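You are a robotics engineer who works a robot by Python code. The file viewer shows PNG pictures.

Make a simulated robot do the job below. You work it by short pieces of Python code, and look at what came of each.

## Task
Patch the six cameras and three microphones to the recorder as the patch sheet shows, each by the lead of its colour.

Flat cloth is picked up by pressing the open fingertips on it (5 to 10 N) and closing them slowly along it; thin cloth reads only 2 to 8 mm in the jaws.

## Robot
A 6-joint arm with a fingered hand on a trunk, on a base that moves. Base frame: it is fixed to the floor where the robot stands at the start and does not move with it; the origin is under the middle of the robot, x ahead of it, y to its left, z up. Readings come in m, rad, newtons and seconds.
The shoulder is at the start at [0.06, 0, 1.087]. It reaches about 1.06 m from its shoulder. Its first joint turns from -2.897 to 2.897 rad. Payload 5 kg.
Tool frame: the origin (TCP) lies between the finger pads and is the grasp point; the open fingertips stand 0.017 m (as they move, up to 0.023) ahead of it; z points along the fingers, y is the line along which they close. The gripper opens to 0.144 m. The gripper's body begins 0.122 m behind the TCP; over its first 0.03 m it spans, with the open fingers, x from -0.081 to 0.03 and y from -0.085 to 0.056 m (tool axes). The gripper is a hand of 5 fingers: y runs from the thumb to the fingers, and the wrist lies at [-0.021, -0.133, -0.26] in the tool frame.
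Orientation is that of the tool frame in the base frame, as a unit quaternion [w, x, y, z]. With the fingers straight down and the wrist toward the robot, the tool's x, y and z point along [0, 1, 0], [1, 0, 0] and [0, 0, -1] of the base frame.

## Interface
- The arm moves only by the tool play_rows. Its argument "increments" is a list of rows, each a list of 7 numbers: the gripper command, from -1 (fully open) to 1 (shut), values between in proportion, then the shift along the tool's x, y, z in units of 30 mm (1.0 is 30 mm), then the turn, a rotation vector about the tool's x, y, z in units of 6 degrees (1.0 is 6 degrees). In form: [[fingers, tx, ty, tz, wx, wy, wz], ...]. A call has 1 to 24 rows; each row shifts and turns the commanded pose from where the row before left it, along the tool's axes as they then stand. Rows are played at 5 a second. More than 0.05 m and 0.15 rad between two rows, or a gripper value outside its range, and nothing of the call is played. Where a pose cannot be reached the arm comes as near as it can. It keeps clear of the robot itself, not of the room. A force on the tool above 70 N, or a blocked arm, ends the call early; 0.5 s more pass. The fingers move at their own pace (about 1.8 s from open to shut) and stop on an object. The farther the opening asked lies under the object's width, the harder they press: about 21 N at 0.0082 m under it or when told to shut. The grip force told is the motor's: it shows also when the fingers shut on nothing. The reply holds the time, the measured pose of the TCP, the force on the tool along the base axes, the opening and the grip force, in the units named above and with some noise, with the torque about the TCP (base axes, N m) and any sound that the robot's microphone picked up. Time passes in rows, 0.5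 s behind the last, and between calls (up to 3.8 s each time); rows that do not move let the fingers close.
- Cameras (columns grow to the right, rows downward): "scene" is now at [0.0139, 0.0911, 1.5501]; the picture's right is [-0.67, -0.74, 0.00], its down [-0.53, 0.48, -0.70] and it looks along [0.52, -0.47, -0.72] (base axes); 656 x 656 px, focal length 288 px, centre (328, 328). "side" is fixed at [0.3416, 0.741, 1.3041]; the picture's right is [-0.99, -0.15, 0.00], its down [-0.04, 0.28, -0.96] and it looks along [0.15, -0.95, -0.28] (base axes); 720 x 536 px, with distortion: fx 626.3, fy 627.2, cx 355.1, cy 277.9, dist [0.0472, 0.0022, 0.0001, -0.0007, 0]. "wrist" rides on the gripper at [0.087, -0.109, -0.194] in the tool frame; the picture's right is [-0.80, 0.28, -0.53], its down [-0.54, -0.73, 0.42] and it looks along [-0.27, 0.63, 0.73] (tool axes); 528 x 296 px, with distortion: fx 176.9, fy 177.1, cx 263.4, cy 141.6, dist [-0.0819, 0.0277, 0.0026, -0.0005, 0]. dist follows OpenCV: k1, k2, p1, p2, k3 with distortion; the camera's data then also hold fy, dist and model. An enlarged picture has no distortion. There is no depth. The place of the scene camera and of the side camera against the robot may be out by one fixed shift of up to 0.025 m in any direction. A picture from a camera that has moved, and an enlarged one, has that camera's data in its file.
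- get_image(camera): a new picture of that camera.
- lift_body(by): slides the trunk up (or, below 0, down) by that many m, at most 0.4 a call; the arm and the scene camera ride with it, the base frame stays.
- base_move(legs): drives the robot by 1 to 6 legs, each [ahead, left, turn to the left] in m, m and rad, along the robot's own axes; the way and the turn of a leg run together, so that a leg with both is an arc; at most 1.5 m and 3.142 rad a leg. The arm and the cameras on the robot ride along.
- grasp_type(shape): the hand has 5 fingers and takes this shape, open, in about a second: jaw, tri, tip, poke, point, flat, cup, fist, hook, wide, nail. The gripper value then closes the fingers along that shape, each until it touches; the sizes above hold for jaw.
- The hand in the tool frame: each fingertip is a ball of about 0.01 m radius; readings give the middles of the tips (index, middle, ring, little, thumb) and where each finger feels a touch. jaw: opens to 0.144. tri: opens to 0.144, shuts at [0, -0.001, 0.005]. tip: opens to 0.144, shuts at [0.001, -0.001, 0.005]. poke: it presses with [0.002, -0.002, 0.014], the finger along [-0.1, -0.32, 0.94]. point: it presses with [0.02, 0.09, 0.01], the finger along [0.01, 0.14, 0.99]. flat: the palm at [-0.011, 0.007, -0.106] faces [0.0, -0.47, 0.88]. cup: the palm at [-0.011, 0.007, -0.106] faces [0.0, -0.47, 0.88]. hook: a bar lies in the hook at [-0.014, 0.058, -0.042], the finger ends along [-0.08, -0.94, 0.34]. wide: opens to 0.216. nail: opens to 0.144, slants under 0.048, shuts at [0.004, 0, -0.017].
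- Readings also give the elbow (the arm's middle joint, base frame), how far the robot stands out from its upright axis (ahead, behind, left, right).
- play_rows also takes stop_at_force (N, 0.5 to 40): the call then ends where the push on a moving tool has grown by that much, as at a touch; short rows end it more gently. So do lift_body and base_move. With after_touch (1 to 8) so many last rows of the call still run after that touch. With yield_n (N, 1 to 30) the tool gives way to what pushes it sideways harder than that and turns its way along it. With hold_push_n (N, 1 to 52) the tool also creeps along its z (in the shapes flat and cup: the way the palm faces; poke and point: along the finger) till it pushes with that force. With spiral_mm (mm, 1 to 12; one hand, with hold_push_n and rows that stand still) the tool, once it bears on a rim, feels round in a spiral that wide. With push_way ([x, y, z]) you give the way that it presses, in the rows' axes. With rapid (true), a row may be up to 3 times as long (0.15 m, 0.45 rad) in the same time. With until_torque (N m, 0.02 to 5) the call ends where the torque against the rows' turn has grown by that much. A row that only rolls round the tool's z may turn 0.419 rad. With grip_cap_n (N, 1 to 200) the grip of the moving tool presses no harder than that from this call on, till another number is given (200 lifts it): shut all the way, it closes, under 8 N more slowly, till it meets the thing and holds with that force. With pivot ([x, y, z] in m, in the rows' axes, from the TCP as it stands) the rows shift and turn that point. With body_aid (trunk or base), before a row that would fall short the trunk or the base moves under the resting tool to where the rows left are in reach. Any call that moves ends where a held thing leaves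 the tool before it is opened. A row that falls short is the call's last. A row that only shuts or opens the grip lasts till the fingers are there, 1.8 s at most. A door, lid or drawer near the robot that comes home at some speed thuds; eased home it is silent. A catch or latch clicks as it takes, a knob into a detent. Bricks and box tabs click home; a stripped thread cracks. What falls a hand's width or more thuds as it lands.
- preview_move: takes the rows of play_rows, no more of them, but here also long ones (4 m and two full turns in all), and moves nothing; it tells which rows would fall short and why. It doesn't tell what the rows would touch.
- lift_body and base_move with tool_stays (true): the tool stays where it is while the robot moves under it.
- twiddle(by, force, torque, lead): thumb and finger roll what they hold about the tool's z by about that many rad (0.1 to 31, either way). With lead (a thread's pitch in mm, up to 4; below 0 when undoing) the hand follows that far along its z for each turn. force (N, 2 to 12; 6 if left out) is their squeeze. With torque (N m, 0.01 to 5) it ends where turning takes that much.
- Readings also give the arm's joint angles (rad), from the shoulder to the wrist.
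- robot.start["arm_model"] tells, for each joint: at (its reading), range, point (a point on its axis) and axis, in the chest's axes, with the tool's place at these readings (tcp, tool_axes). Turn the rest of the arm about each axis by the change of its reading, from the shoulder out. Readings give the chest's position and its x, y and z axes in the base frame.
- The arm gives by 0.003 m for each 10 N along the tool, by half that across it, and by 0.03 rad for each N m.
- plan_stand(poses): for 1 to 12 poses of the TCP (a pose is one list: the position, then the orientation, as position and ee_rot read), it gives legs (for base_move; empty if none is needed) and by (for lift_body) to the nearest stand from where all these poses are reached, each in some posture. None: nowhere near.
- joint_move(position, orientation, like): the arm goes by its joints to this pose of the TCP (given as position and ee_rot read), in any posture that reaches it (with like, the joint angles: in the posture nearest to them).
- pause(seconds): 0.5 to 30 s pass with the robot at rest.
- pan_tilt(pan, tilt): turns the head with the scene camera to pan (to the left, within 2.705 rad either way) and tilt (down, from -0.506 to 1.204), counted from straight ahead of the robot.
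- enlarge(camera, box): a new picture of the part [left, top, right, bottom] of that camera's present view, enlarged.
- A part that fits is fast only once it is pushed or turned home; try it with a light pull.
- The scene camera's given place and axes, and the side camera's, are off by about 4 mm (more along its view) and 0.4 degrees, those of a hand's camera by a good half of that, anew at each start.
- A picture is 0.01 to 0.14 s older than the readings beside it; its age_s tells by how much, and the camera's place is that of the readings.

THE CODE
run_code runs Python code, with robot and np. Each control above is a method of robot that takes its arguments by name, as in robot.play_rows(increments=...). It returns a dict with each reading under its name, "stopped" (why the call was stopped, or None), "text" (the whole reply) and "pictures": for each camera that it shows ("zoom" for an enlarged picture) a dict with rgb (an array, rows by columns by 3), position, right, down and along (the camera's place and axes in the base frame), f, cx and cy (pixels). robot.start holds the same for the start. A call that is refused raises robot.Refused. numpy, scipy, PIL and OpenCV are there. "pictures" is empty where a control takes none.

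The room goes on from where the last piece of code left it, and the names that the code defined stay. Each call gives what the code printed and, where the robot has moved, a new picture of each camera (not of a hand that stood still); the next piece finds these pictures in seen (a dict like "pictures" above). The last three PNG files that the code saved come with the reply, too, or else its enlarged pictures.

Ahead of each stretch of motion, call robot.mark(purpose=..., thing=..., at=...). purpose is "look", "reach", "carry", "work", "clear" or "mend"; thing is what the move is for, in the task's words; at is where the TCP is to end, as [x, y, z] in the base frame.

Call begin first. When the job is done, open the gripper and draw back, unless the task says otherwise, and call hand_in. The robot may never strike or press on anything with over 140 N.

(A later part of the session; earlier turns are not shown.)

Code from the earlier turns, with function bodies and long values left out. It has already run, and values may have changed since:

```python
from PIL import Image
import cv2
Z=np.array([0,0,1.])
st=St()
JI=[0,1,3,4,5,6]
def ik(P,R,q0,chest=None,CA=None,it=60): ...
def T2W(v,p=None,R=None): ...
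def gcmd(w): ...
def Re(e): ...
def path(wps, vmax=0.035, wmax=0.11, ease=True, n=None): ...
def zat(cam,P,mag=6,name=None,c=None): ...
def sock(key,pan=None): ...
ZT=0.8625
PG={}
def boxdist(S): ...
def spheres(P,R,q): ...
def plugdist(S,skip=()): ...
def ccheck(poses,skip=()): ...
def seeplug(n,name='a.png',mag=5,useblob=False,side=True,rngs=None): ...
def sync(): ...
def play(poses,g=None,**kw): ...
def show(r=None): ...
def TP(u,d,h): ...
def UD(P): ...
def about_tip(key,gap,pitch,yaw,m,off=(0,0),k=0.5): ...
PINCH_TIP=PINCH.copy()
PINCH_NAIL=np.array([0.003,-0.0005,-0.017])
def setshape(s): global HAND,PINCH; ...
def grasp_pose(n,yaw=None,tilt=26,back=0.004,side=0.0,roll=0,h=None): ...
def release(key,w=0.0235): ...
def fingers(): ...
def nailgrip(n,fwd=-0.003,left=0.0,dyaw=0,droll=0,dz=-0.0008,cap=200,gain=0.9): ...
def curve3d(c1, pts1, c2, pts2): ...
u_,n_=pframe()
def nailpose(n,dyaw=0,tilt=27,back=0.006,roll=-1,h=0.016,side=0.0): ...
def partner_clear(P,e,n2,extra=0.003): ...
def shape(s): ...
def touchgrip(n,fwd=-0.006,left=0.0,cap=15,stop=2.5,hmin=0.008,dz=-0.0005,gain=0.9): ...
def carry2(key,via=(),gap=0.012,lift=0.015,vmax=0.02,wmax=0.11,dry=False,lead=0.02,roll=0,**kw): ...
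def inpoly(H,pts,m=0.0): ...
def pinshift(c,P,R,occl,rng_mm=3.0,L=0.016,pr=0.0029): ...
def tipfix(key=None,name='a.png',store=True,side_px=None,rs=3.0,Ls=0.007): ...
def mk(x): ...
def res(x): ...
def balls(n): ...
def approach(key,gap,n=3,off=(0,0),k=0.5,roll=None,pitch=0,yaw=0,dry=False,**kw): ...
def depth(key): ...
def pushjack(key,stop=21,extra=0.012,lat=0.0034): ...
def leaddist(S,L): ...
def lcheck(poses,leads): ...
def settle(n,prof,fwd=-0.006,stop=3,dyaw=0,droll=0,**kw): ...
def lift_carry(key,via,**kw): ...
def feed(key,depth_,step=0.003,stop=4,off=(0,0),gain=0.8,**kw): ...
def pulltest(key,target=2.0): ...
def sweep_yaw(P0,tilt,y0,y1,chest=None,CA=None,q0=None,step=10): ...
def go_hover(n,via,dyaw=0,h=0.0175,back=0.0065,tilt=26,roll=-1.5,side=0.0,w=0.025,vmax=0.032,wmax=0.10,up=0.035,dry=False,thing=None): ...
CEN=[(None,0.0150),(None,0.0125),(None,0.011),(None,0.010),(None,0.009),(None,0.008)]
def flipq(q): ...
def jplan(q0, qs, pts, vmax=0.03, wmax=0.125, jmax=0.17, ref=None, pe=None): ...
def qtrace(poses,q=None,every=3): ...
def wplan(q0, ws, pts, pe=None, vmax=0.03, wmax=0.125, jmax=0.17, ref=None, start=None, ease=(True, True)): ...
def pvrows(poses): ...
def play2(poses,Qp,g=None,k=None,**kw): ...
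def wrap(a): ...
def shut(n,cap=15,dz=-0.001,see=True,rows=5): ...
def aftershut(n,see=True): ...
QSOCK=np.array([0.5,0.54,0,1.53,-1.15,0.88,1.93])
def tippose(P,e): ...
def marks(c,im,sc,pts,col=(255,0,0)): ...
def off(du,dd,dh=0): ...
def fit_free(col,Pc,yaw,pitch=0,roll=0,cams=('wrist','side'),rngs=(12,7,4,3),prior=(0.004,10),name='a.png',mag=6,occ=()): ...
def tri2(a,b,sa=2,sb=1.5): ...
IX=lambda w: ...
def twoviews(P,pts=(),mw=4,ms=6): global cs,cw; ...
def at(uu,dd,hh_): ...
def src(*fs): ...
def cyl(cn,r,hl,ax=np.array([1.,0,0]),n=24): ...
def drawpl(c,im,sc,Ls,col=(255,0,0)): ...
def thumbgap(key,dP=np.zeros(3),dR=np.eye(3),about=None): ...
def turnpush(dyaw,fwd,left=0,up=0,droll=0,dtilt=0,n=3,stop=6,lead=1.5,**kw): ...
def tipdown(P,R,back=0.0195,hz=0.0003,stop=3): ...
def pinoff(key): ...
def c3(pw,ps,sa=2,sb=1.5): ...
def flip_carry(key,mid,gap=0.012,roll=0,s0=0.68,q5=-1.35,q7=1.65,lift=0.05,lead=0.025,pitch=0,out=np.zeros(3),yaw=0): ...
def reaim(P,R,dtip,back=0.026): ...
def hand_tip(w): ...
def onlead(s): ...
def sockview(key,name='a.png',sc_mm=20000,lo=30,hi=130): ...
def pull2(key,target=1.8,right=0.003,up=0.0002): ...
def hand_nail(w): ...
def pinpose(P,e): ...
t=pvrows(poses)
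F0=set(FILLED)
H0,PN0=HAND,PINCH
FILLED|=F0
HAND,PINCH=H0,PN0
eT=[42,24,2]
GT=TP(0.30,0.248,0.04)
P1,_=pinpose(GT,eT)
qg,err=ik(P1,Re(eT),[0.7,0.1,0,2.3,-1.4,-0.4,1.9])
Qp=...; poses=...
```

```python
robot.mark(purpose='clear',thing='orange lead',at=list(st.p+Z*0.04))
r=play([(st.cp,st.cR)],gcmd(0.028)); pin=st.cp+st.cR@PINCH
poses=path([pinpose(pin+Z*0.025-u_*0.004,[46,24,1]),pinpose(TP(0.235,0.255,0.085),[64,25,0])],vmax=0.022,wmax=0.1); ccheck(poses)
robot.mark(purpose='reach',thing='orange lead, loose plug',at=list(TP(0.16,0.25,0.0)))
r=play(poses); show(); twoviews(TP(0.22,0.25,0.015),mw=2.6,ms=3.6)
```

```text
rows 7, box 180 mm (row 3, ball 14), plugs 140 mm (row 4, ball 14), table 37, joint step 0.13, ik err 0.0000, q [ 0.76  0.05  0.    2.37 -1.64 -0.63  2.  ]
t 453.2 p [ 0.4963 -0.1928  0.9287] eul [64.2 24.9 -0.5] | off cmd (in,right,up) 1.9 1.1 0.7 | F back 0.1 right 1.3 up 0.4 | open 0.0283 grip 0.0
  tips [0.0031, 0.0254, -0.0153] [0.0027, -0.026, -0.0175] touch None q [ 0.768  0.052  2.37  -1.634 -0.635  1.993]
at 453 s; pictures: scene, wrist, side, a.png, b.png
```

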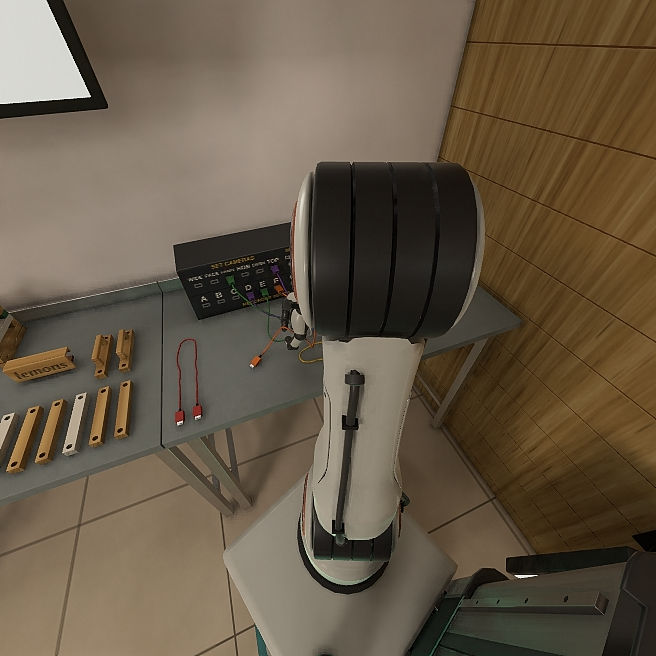

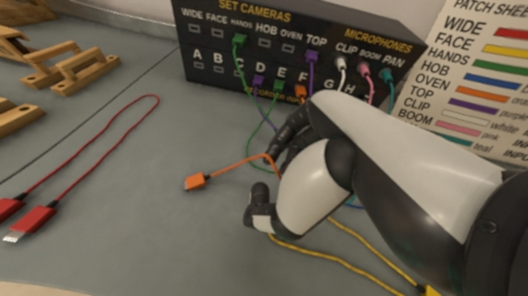

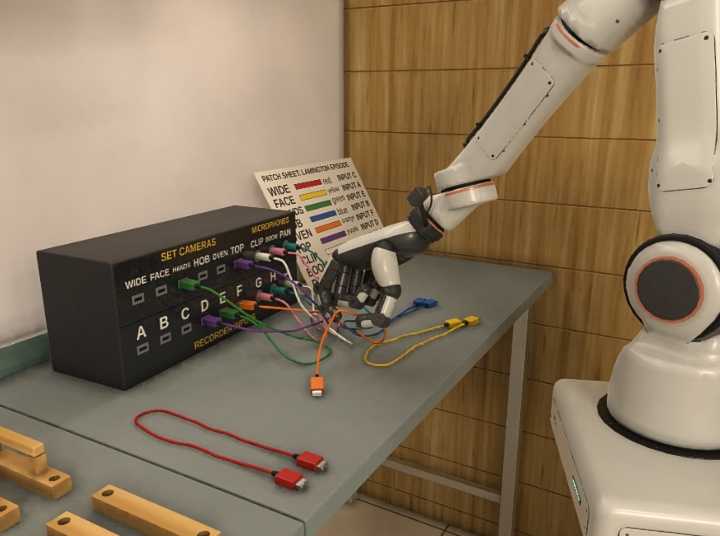

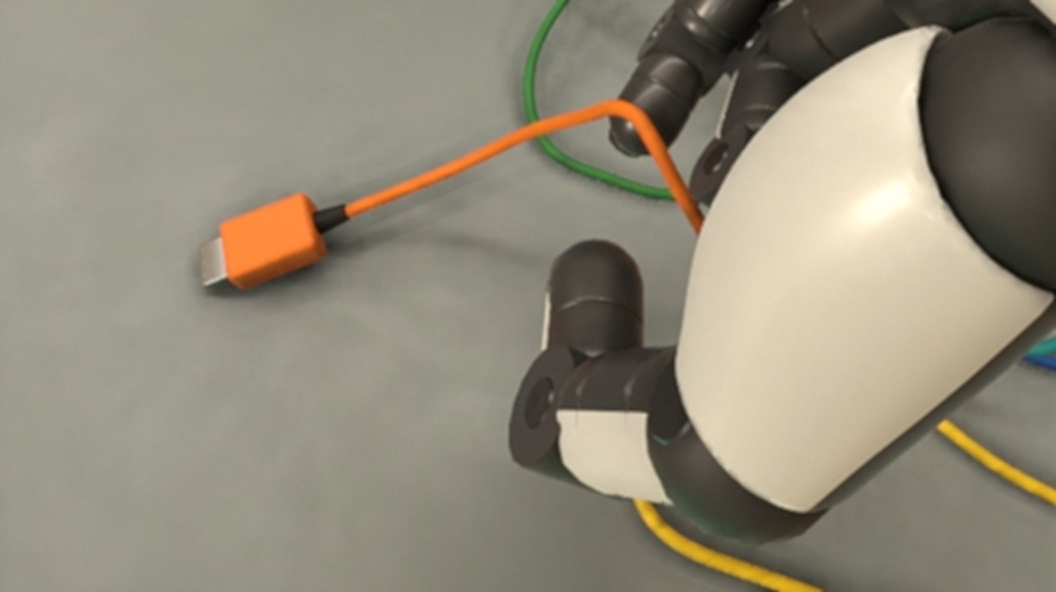

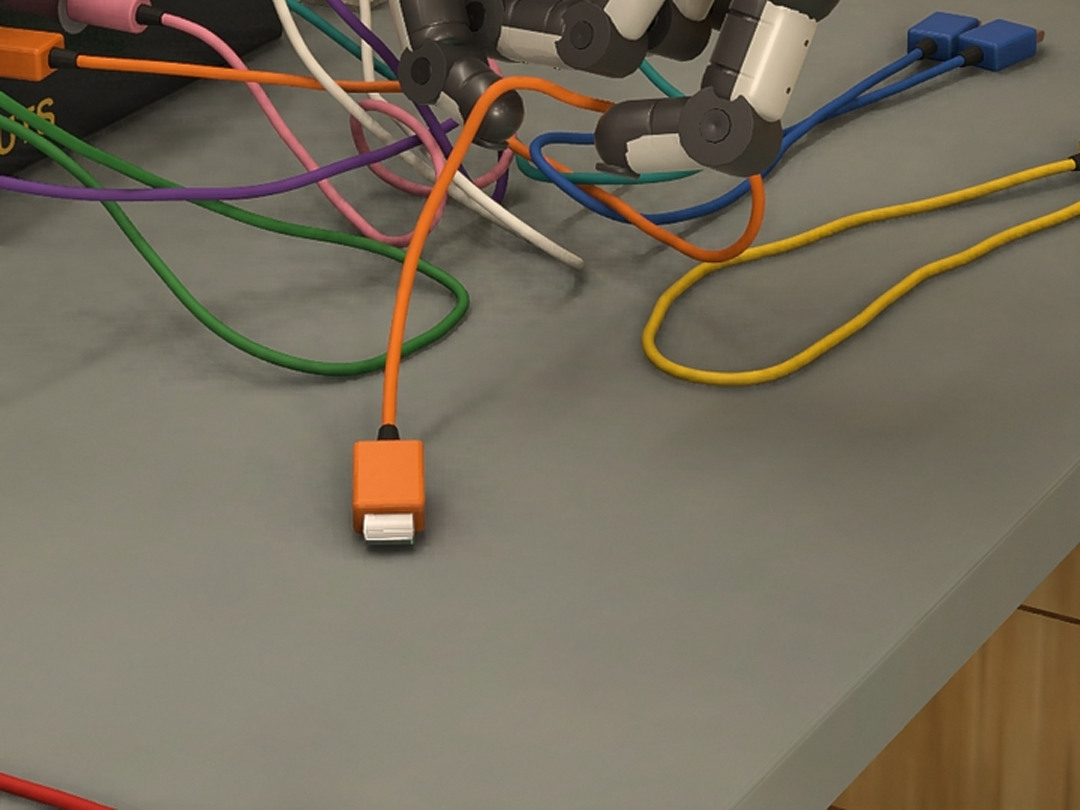

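```python
import inspect
show()
for i in range(5): print(i,UD(T2W(st.r['fingertips'][i])).round(4))
twoviews(TP(0.18,0.25,0.04),[],2,3) if False else None
```

```text
t 453.2 p [ 0.4963 -0.1928  0.9287] eul [64.2 24.9 -0.5] | off cmd (in,right,up) 1.9 1.1 0.7 | F back 0.1 right 1.3 up 0.4 | open 0.0283 grip 0.0
  tips [0.0031, 0.0254, -0.0153] [0.0027, -0.026, -0.0175] touch None q [ 0.768  0.052  2.37  -1.634 -0.635  1.993]
0 [0.2384 0.2274 0.0844]
1 [0.2707 0.2643 0.124 ]
2 [0.2946 0.2699 0.1253]
3 [0.3132 0.2749 0.1275]
4 [0.2335 0.2786 0.0858]
at 453 s; pictures: none, as the robot has not moved
```

```python
twoviews(TP(0.18,0.25,0.04),[],2,4)
z=zat('scene',TP(0.2,0.24,0.04),4); Image.fromarray(cv2.resize(z['rgb'],None,fx=1.3,fy=1.3,interpolation=cv2.INTER_CUBIC)).save('c.png')
```

```text
at 453 s; pictures: a.png, b.png, c.png
```

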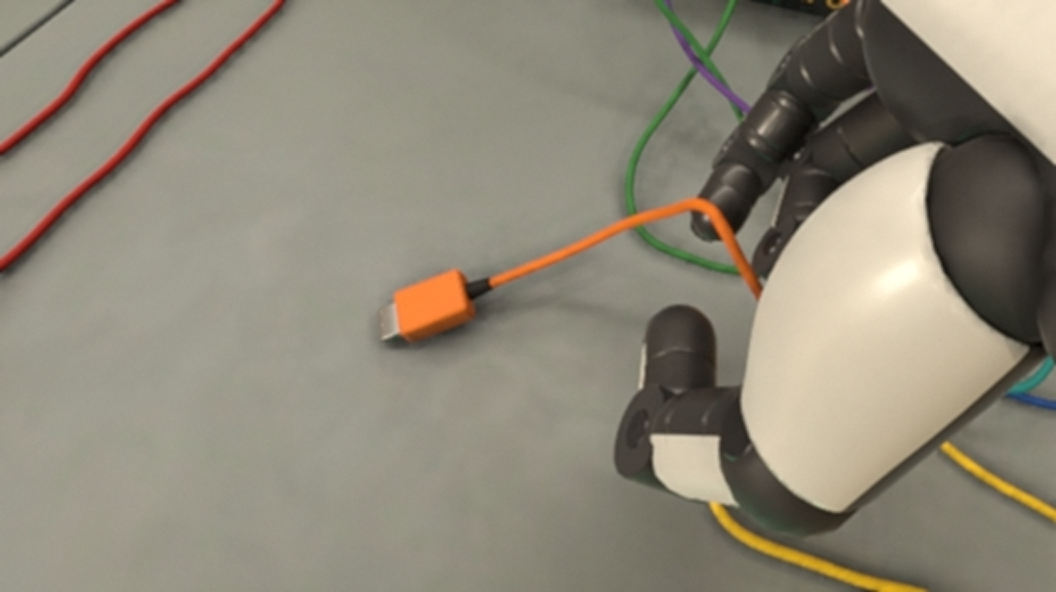

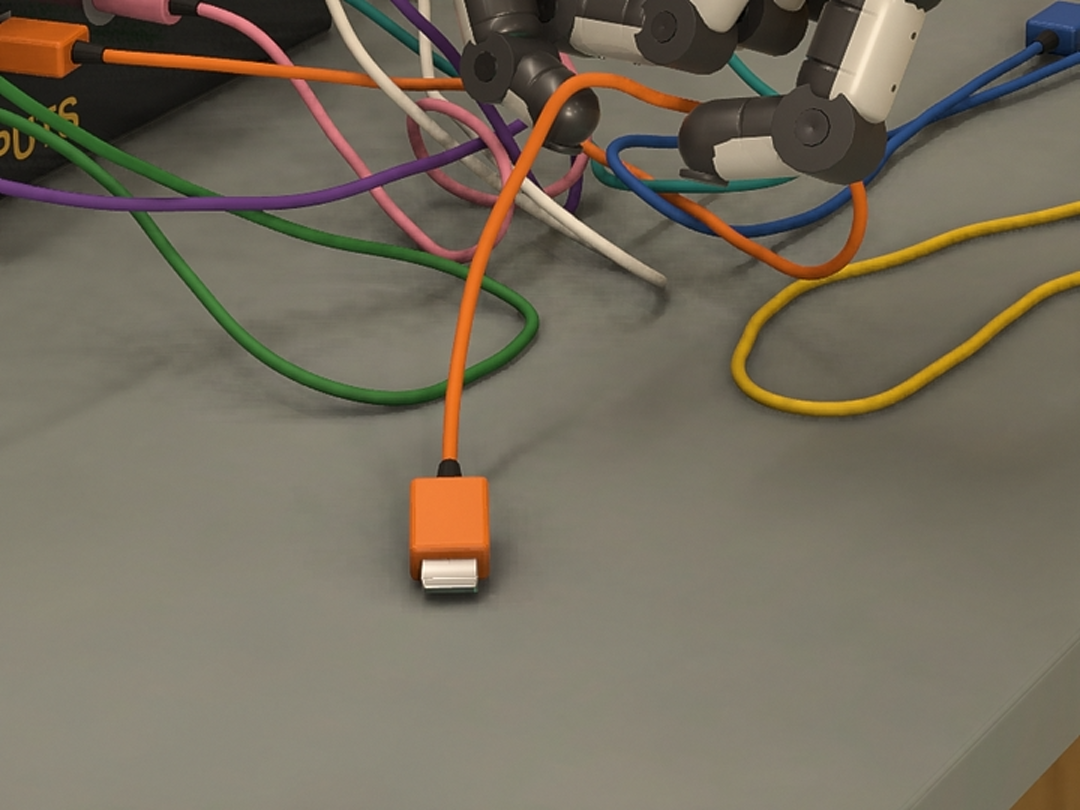

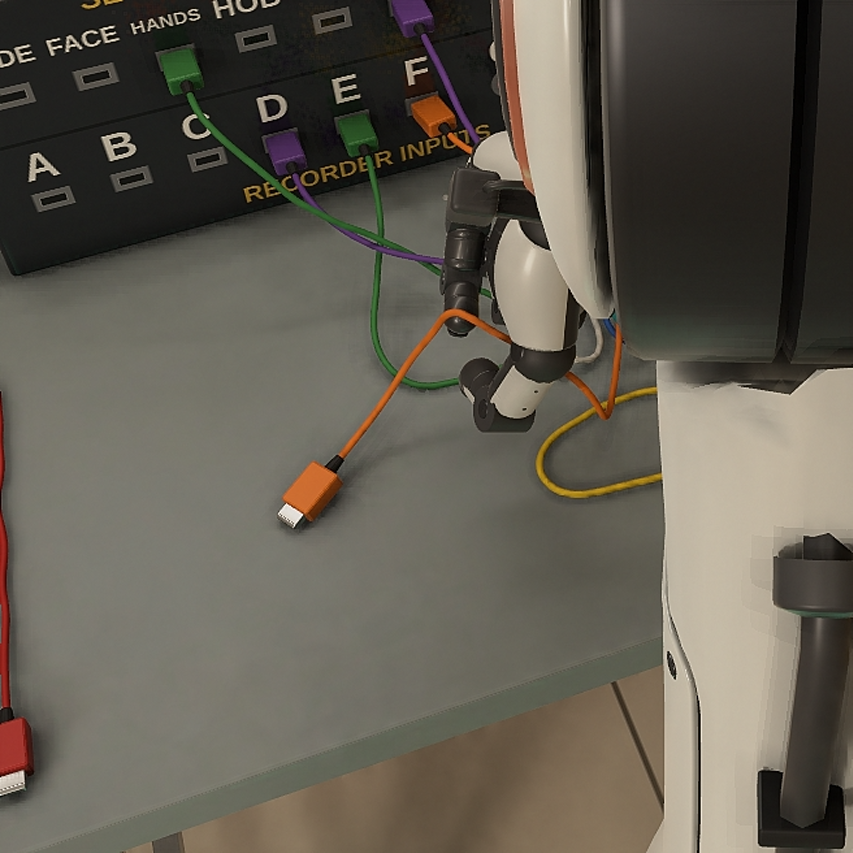

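```python
X=tri2((432,305),(450,522)); print(UD(X))
Pc,R=fit_free('orange',X-Z*0.003,100,-25,0,name='c.png')
L=c3([(490,283),(560,255),(630,222),(695,204),(720,222),(740,258),(757,293)],[(449,460),(455,380),(470,290),(500,210),(540,130),(570,88),(600,78),(640,90),(695,105)])
```

```text
[0.1363 0.2541 0.0107]
orange centre [0.1372 0.2531 0.0087] ypr [102.4 -14.4  -0.1] [113, 86] 0.04
[0.182 0.288 0.116] 0.1
[0.196 0.273 0.112] 0.1
[0.212 0.254 0.106] 0.0
[0.231 0.226 0.081] 1.0
[0.24  0.24  0.095] 0.0
[ 0.265  0.176 -0.028] 0.0
[0.257 0.257 0.086] 0.1
at 453 s; pictures: c.png
```

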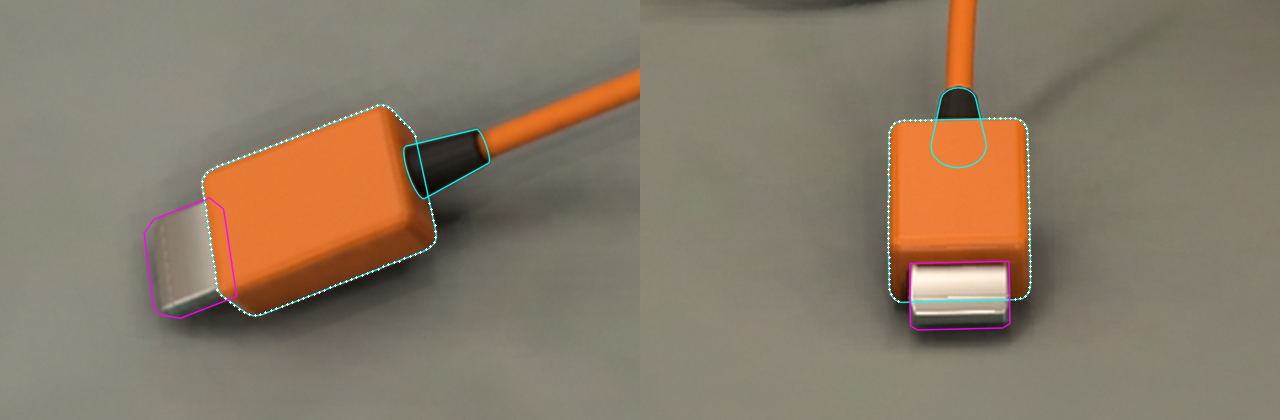

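```python
PG['orange2']=[np.r_[Pc[:2],ZT+0.0057],102.4]
P1,e1=pinpose(TP(0.232,0.243,0.066),[70,25,-0.5]); P2,e2=pinpose(TP(0.225,0.232,0.058),[80,25,-0.5])
poses=path([(P1,e1),(P2,e2)],vmax=0.012,wmax=0.06); ccheck(poses); print(len(poses))
robot.mark(purpose='clear',thing='orange lead',at=list(P2))
r=play(poses,gcmd(0.06)); show()
twoviews(TP(0.18,0.25,0.03),[],2,4)
```

```text
rows 7, box 154 mm (row 6, ball 14), plugs 118 mm (row 6, ball 14), table 48, joint step 0.05, ik err 0.0001, q [ 0.76  0.26  0.    2.19 -1.68 -0.82  1.91]
7
t 454.9 p [ 0.5185 -0.1898  0.9011] eul [80.  24.9 -1. ] | off cmd (in,right,up) -0.0 1.2 0.1 | F back 0.3 right -0.1 up -0.2 | open 0.0597 grip 0.0
  tips [-0.0002, 0.0403, -0.0062] [-0.0002, -0.0405, -0.0067] touch None q [ 0.771  0.258  2.199 -1.669 -0.831  1.899]
at 455 s; pictures: scene, wrist, side, a.png, b.png
```

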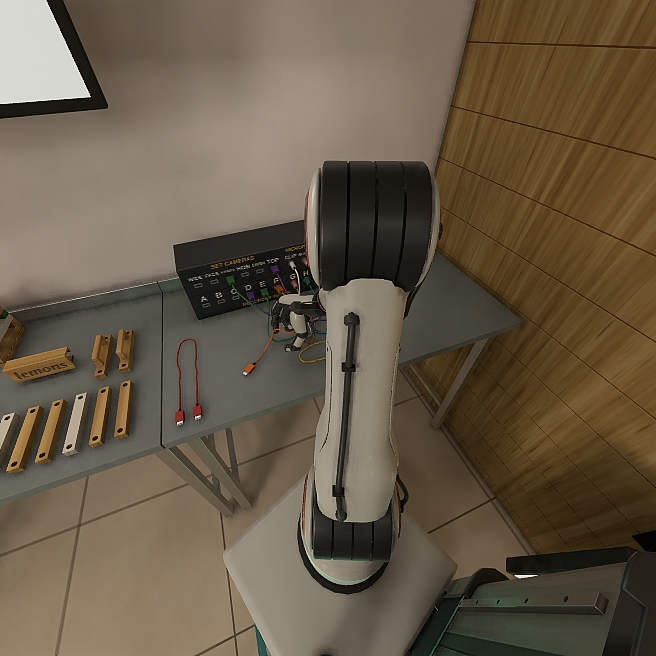

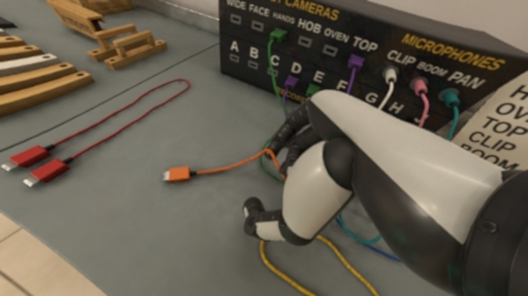

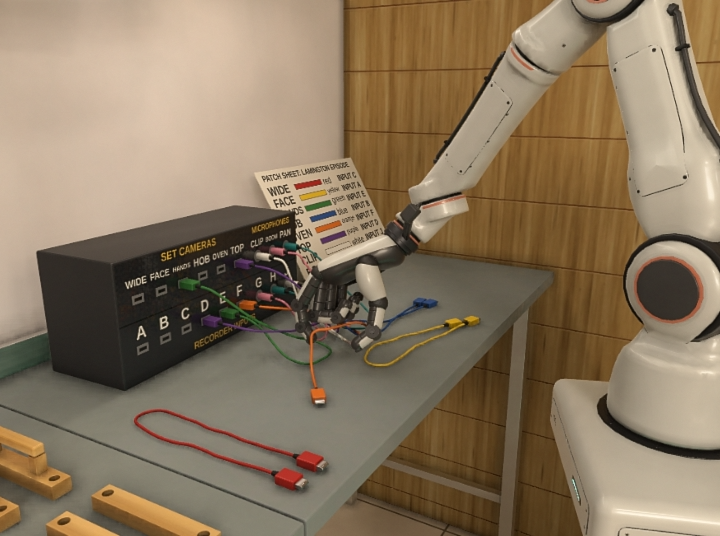

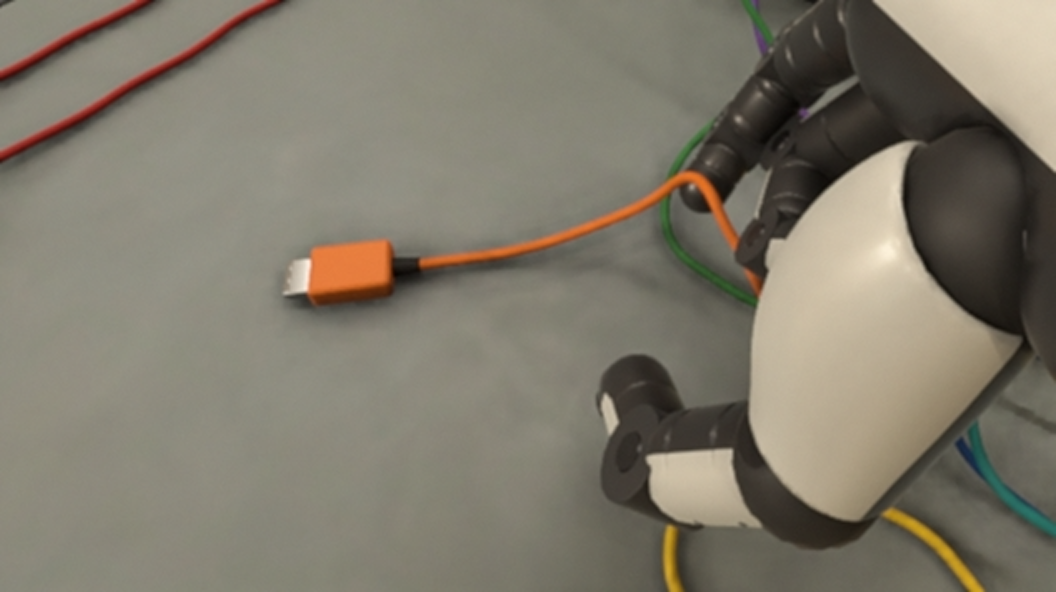

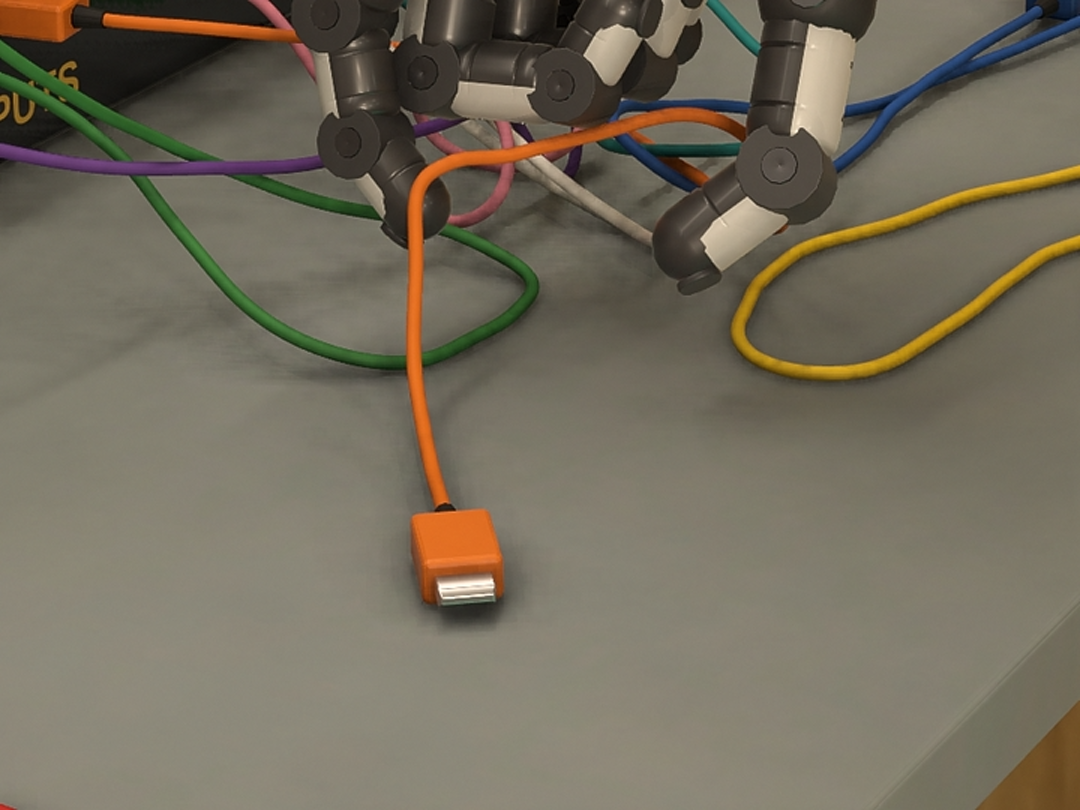

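```python
P1,e1=pinpose(TP(0.24,0.245,0.056),[88,25,-0.5])
poses=path([(P1,e1)],vmax=0.006,wmax=0.04); ccheck(poses); print(len(poses))
robot.mark(purpose='clear',thing='orange lead',at=list(P1))
r=play(poses,gcmd(0.105)); show()
for i in range(5): print(i,UD(T2W(st.r['fingertips'][i])).round(4))
twoviews(TP(0.19,0.25,0.03),[],2,4)
```

```text
rows 6, box 155 mm (row 0, ball 14), plugs 119 mm (row 0, ball 14), table 46, joint step 0.04, ik err 0.0001, q [ 0.82  0.31  0.    2.13 -1.76 -0.97  1.91]
6
t 456.4 p [ 0.5007 -0.1986  0.8997] eul [88.2 24.9 -1.2] | off cmd (in,right,up) -0.3 0.3 0.7 | F back -0.3 right 1.2 up 0.2 | open 0.1045 grip 0.0
  tips [-0.0001, 0.0626, 0.0063] [-0.0006, -0.0644, 0.0037] touch None q [ 0.826  0.305  2.133 -1.744 -0.974  1.895]
0 [0.2154 0.1867 0.0354]
1 [0.276  0.2408 0.0951]
2 [0.3007 0.2377 0.0962]
3 [0.3197 0.2348 0.0984]
4 [0.2533 0.3079 0.0352]
at 456 s; pictures: scene, wrist, side, a.png, b.png
```

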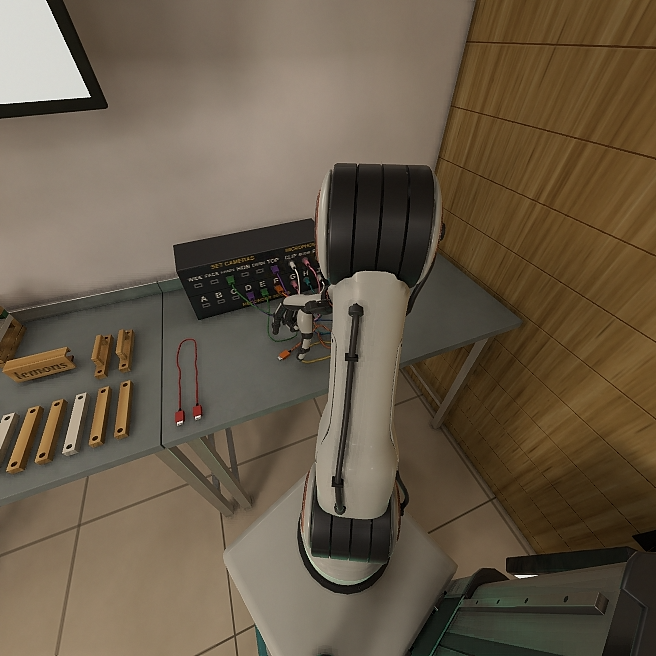

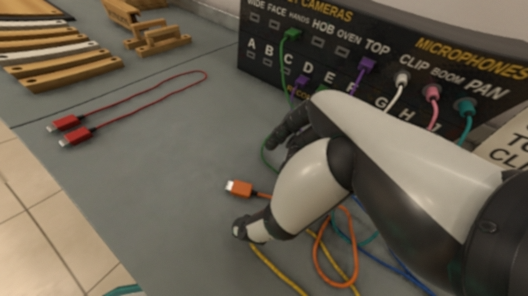

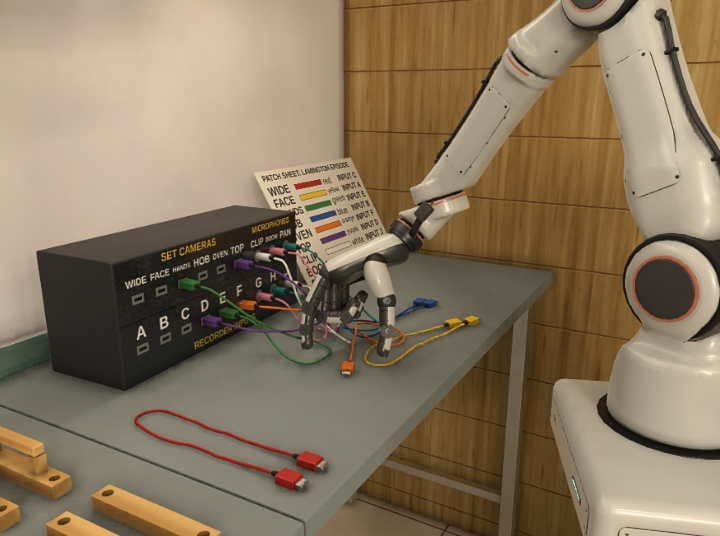

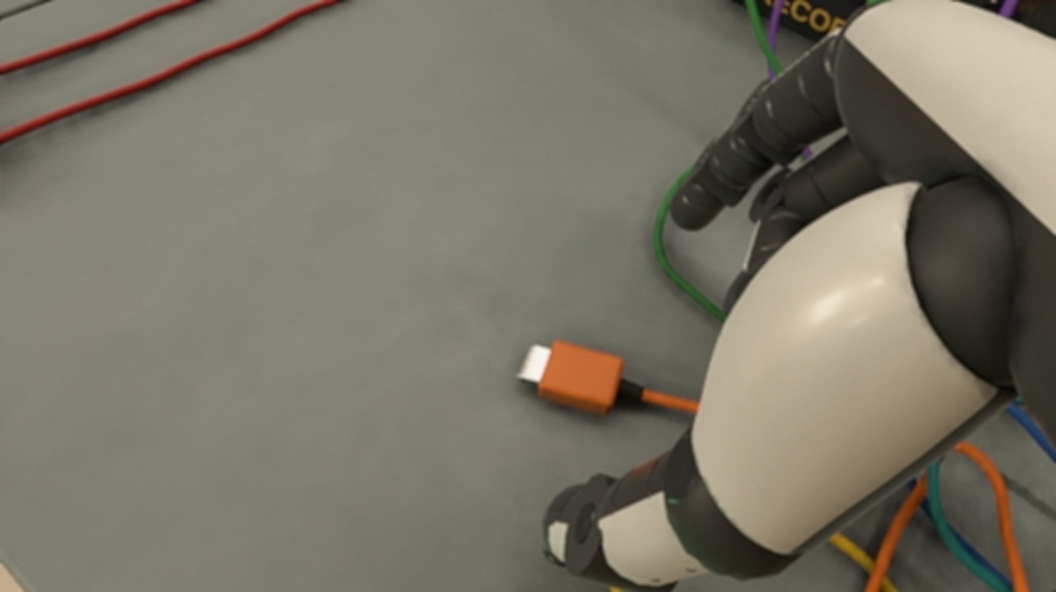

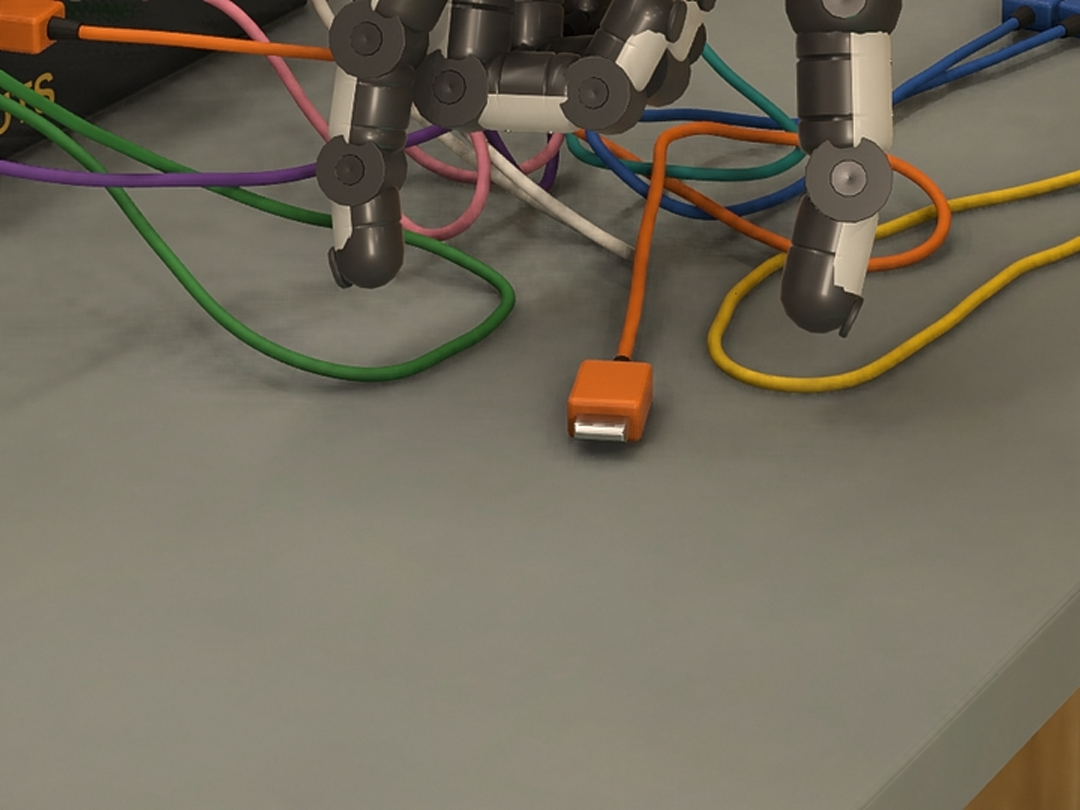

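```python
X=tri2((580,374),(610,392)); print(UD(X))
Pc,R=fit_free('orange',X-Z*0.003,90,0,0,name='c.png')
print(CEN, PINCH, PINCH_NAIL)
X=tri2((965,445),(590,135)); print(UD(X))
Image.fromarray(cv2.resize(zat('wrist',TP(0.36,0.25,0.02),3)['rgb'],None,fx=2,fy=2,interpolation=cv2.INTER_CUBIC)).save('a.png')
Image.fromarray(cv2.resize(zat('side',TP(0.36,0.22,0.03),5)['rgb'],None,fx=1.5,fy=1.5,interpolation=cv2.INTER_CUBIC)).save('b.png')
```

```text
[0.2196 0.2605 0.0086]
orange centre [0.2207 0.2608 0.0057] ypr [92.2  0.7 -0.1] [122, 70] 0.04
[(None, 0.015), (None, 0.0125), (None, 0.011), (None, 0.01), (None, 0.009), (None, 0.008)] [ 0.003  -0.0005 -0.017 ] [ 0.003  -0.0005 -0.017 ]
[0.348  0.1932 0.0235]
at 456 s; pictures: c.png, a.png, b.png
```

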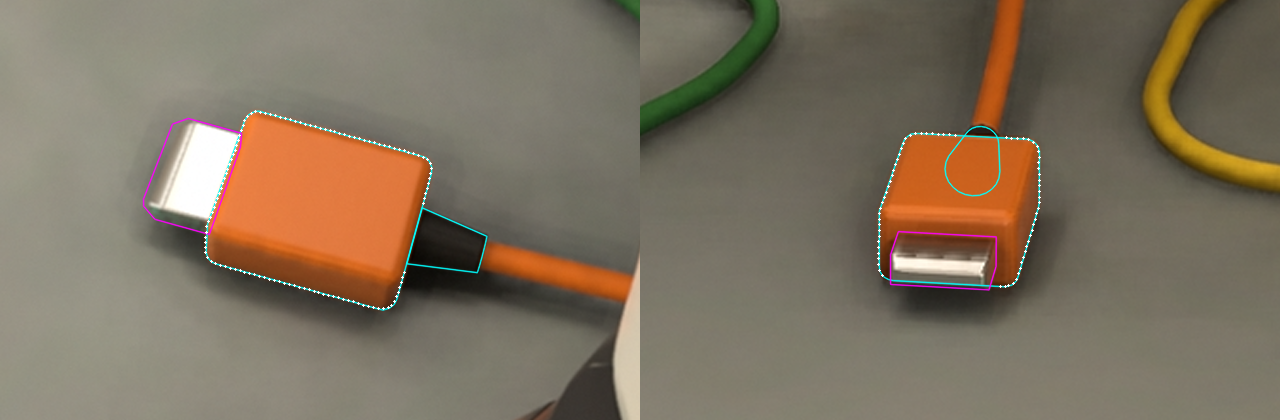

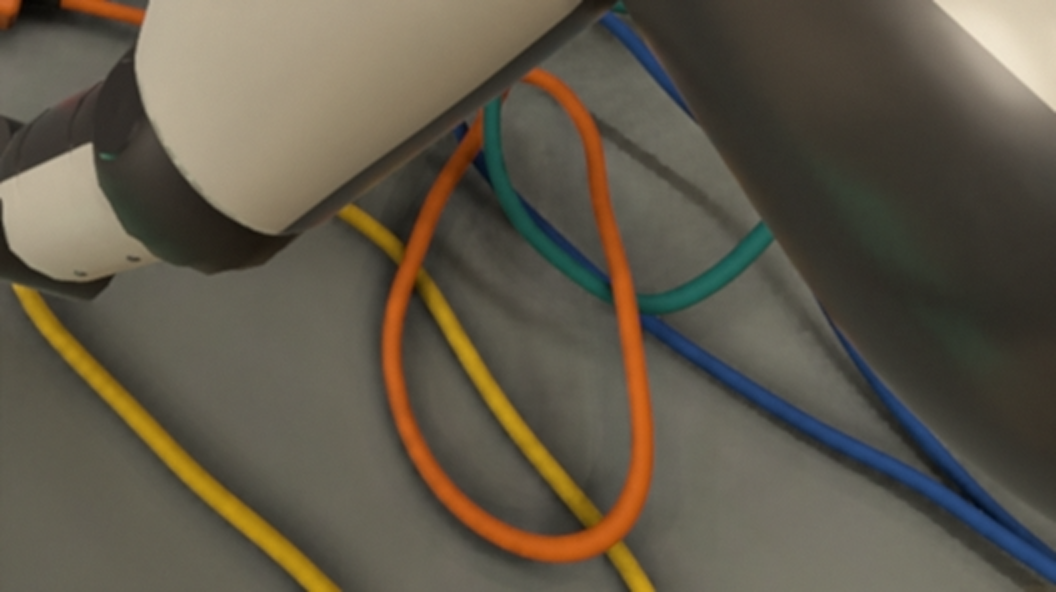

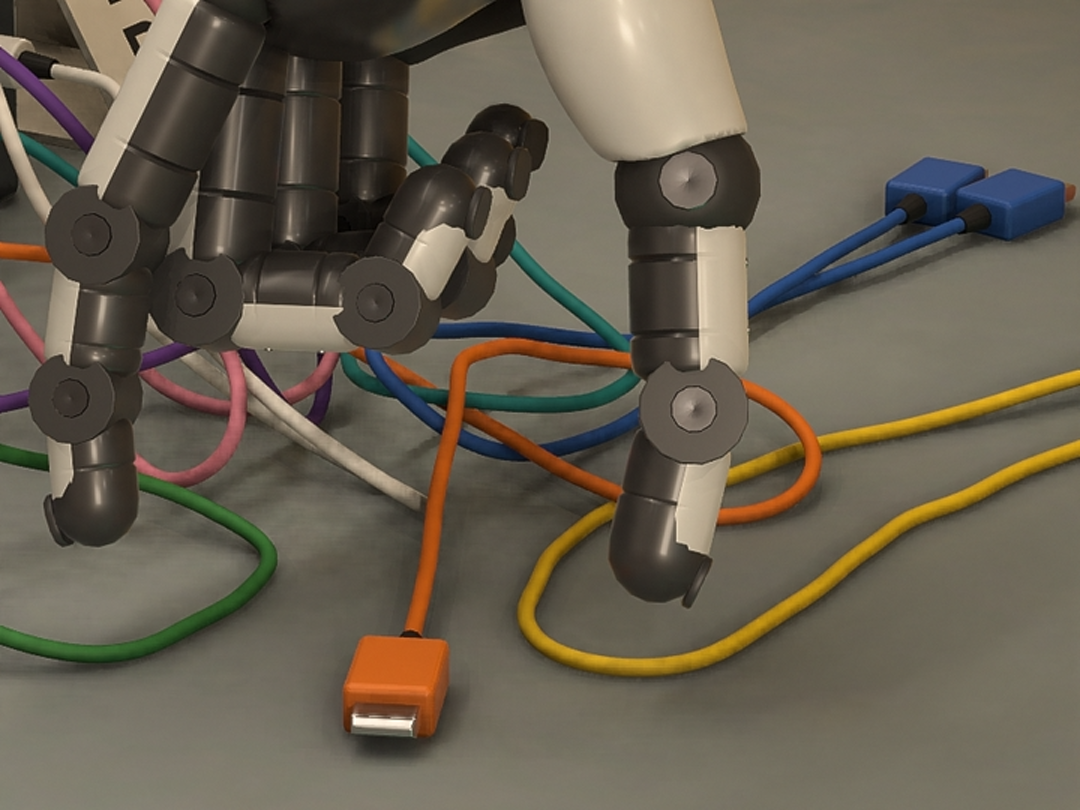

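```python
PG['orange2']=[np.r_[Pc[:2],ZT+0.0057],92.2]
n='orange2'; P,e=nailpose(n,-2,h=0.0175,back=0.0065,tilt=26,roll=-1.5)
poses=path([(P+Z*0.028,e),(P+Z*0.006,e)],n=7)+[(P+Z*0.0018,Re(e)),(P,Re(e))]
print([ (UD(p+R_@PINCH)*1000).round(0).tolist() for p,R_ in poses]); ccheck(poses)
robot.mark(purpose='reach',thing='orange lead, second plug',at=list(P))
r=play(poses,gcmd(0.026)); show(); seeplug(n)
```

```text
[[238.0, 247.0, 55.0], [233.0, 252.0, 53.0], [228.0, 257.0, 49.0], [227.0, 258.0, 40.0], [227.0, 258.0, 31.0], [227.0, 258.0, 26.0], [227.0, 258.0, 23.0], [227.0, 258.0, 19.0], [227.0, 258.0, 17.0]]
rows 9, box 170 mm (row 0, ball 14), plugs 132 mm (row 0, ball 14), table 7, joint step 0.03, ik err 0.0001, q [ 0.82  0.38  0.    2.17 -1.66 -0.96  1.75]
t 459.2 p [ 0.4931 -0.1821  0.8597] eul [90.3 25.8 -1.9] | off cmd (in,right,up) 0.5 0.7 -0.9 | F back 0.4 right 0.8 up 1.0 | open 0.0274 grip 0.1
  tips [0.0033, 0.024, -0.0156] [0.0036, -0.025, -0.0173] touch None q [ 0.822  0.379  2.173 -1.655 -0.96   1.737]
orange2 moved [1.2 1.3 0.3] yaw 92.2 pts 82 err 0.14
   index ball from plug middle (fwd,left,over table) [ -8.9 -23.4  16.2]
   thumb ball from plug middle (fwd,left,over table) [-7.  25.6 16.4]
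at 459 s; pictures: scene, wrist, side, a.png
```

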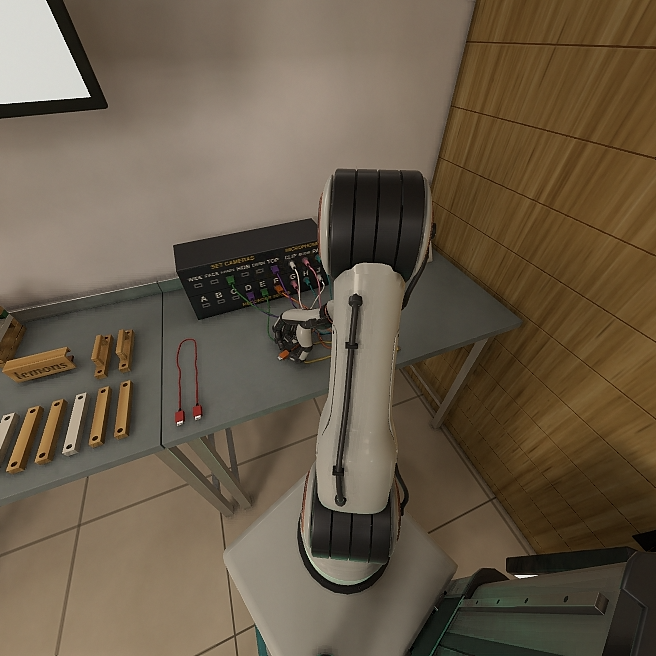

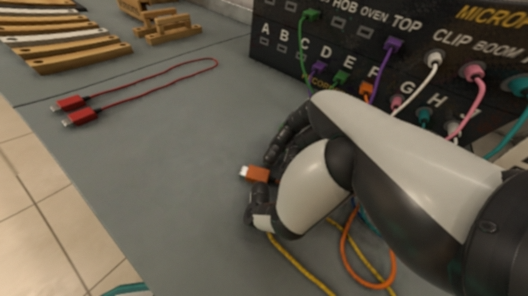

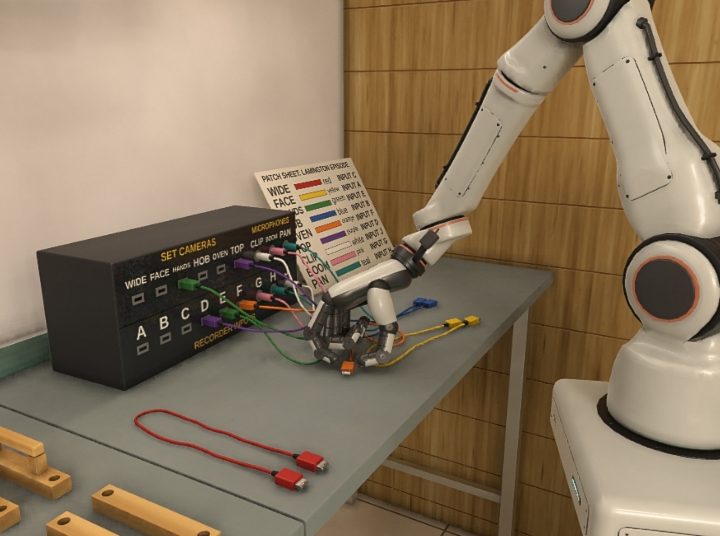

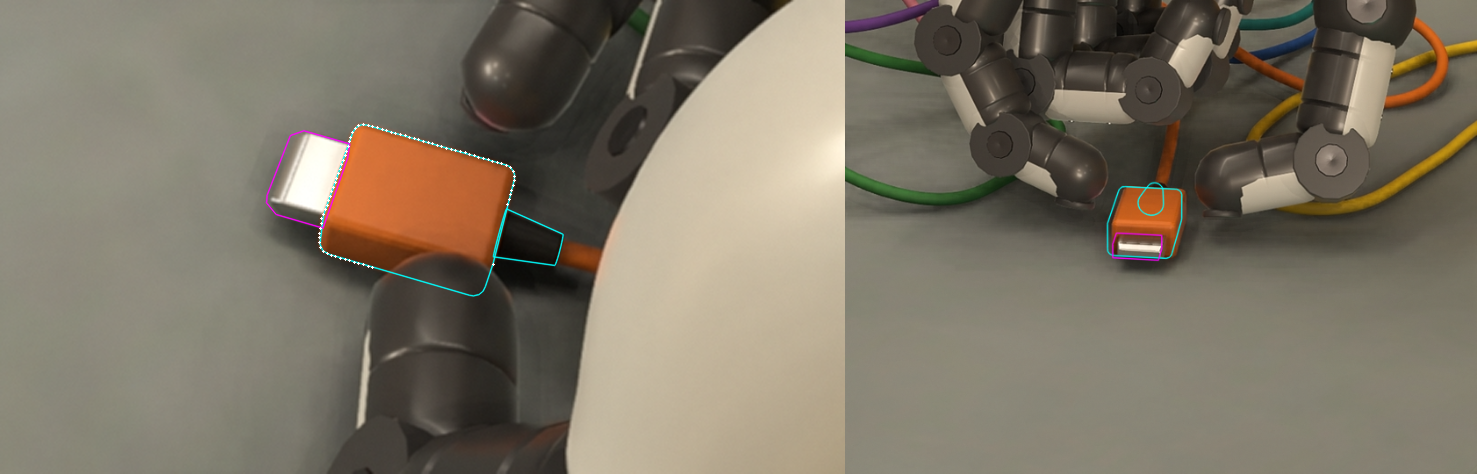

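```python
r=settle(n,CEN,fwd=-0.0068)
b=balls(n)
if min(b[0][2],b[1][2])<0.0135: shut(n)
```

```text
STOPPED: stopped in row 6: the force on the tool changed by as much as was asked; the commanded pose now lies on the ro
t 460.9 p [ 0.4936 -0.1812  0.8562] eul [90.2 25.8 -1.7] | off cmd (in,right,up) -0.0 -0.1 0.9 | F back 1.0 right 0.4 up 1.2 | open 0.0266 grip 0.1
  tips [0.0033, 0.024, -0.0156] [0.0029, -0.0238, -0.0182] touch [None, None, None, None, [-0.0032, -0.0277, -0.007]] q [ 0.819  0.387  2.176 -1.646 -0.953  1.723]
balls [[-8.0, -24.0, 12.6], [-7.2, 23.9, 13.5]]
t 462.6 p [ 0.4944 -0.1808  0.8557] eul [90.2 25.8 -1.7] | off cmd (in,right,up) 0.6 -0.8 1.4 | F back -0.4 right 0.2 up 1.2 | open 0.0145 grip 7.0
  tips [0.0038, 0.0166, -0.016] [0.0027, -0.0185, -0.0172] touch [[0.0035, 0.0091, -0.0157], None, None, None, [0.0032, -0.0122, -0.0159]] q [ 0.819  0.389  2.175 -1.644 -0.953  1.721]
orange2 moved [-3.8 -0.9  0. ] yaw 94.6 pts 64 err 0.3
   index ball from plug middle (fwd,left,over table) [ -7.1 -19.2  12.5]
   thumb ball from plug middle (fwd,left,over table) [-5.4 15.9 12.2]
 finger 0 in plug frame: touch [-20.5 -11.7   5.9] ball [-21.1 -19.2   6.5]
 finger 4 in plug frame: touch [-19.    9.6   5.4] ball [-19.4  15.9   6.2]
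plug in tool [18.6 -4.5 -2.2]
at 463 s; pictures: scene, wrist, side, a.png
```

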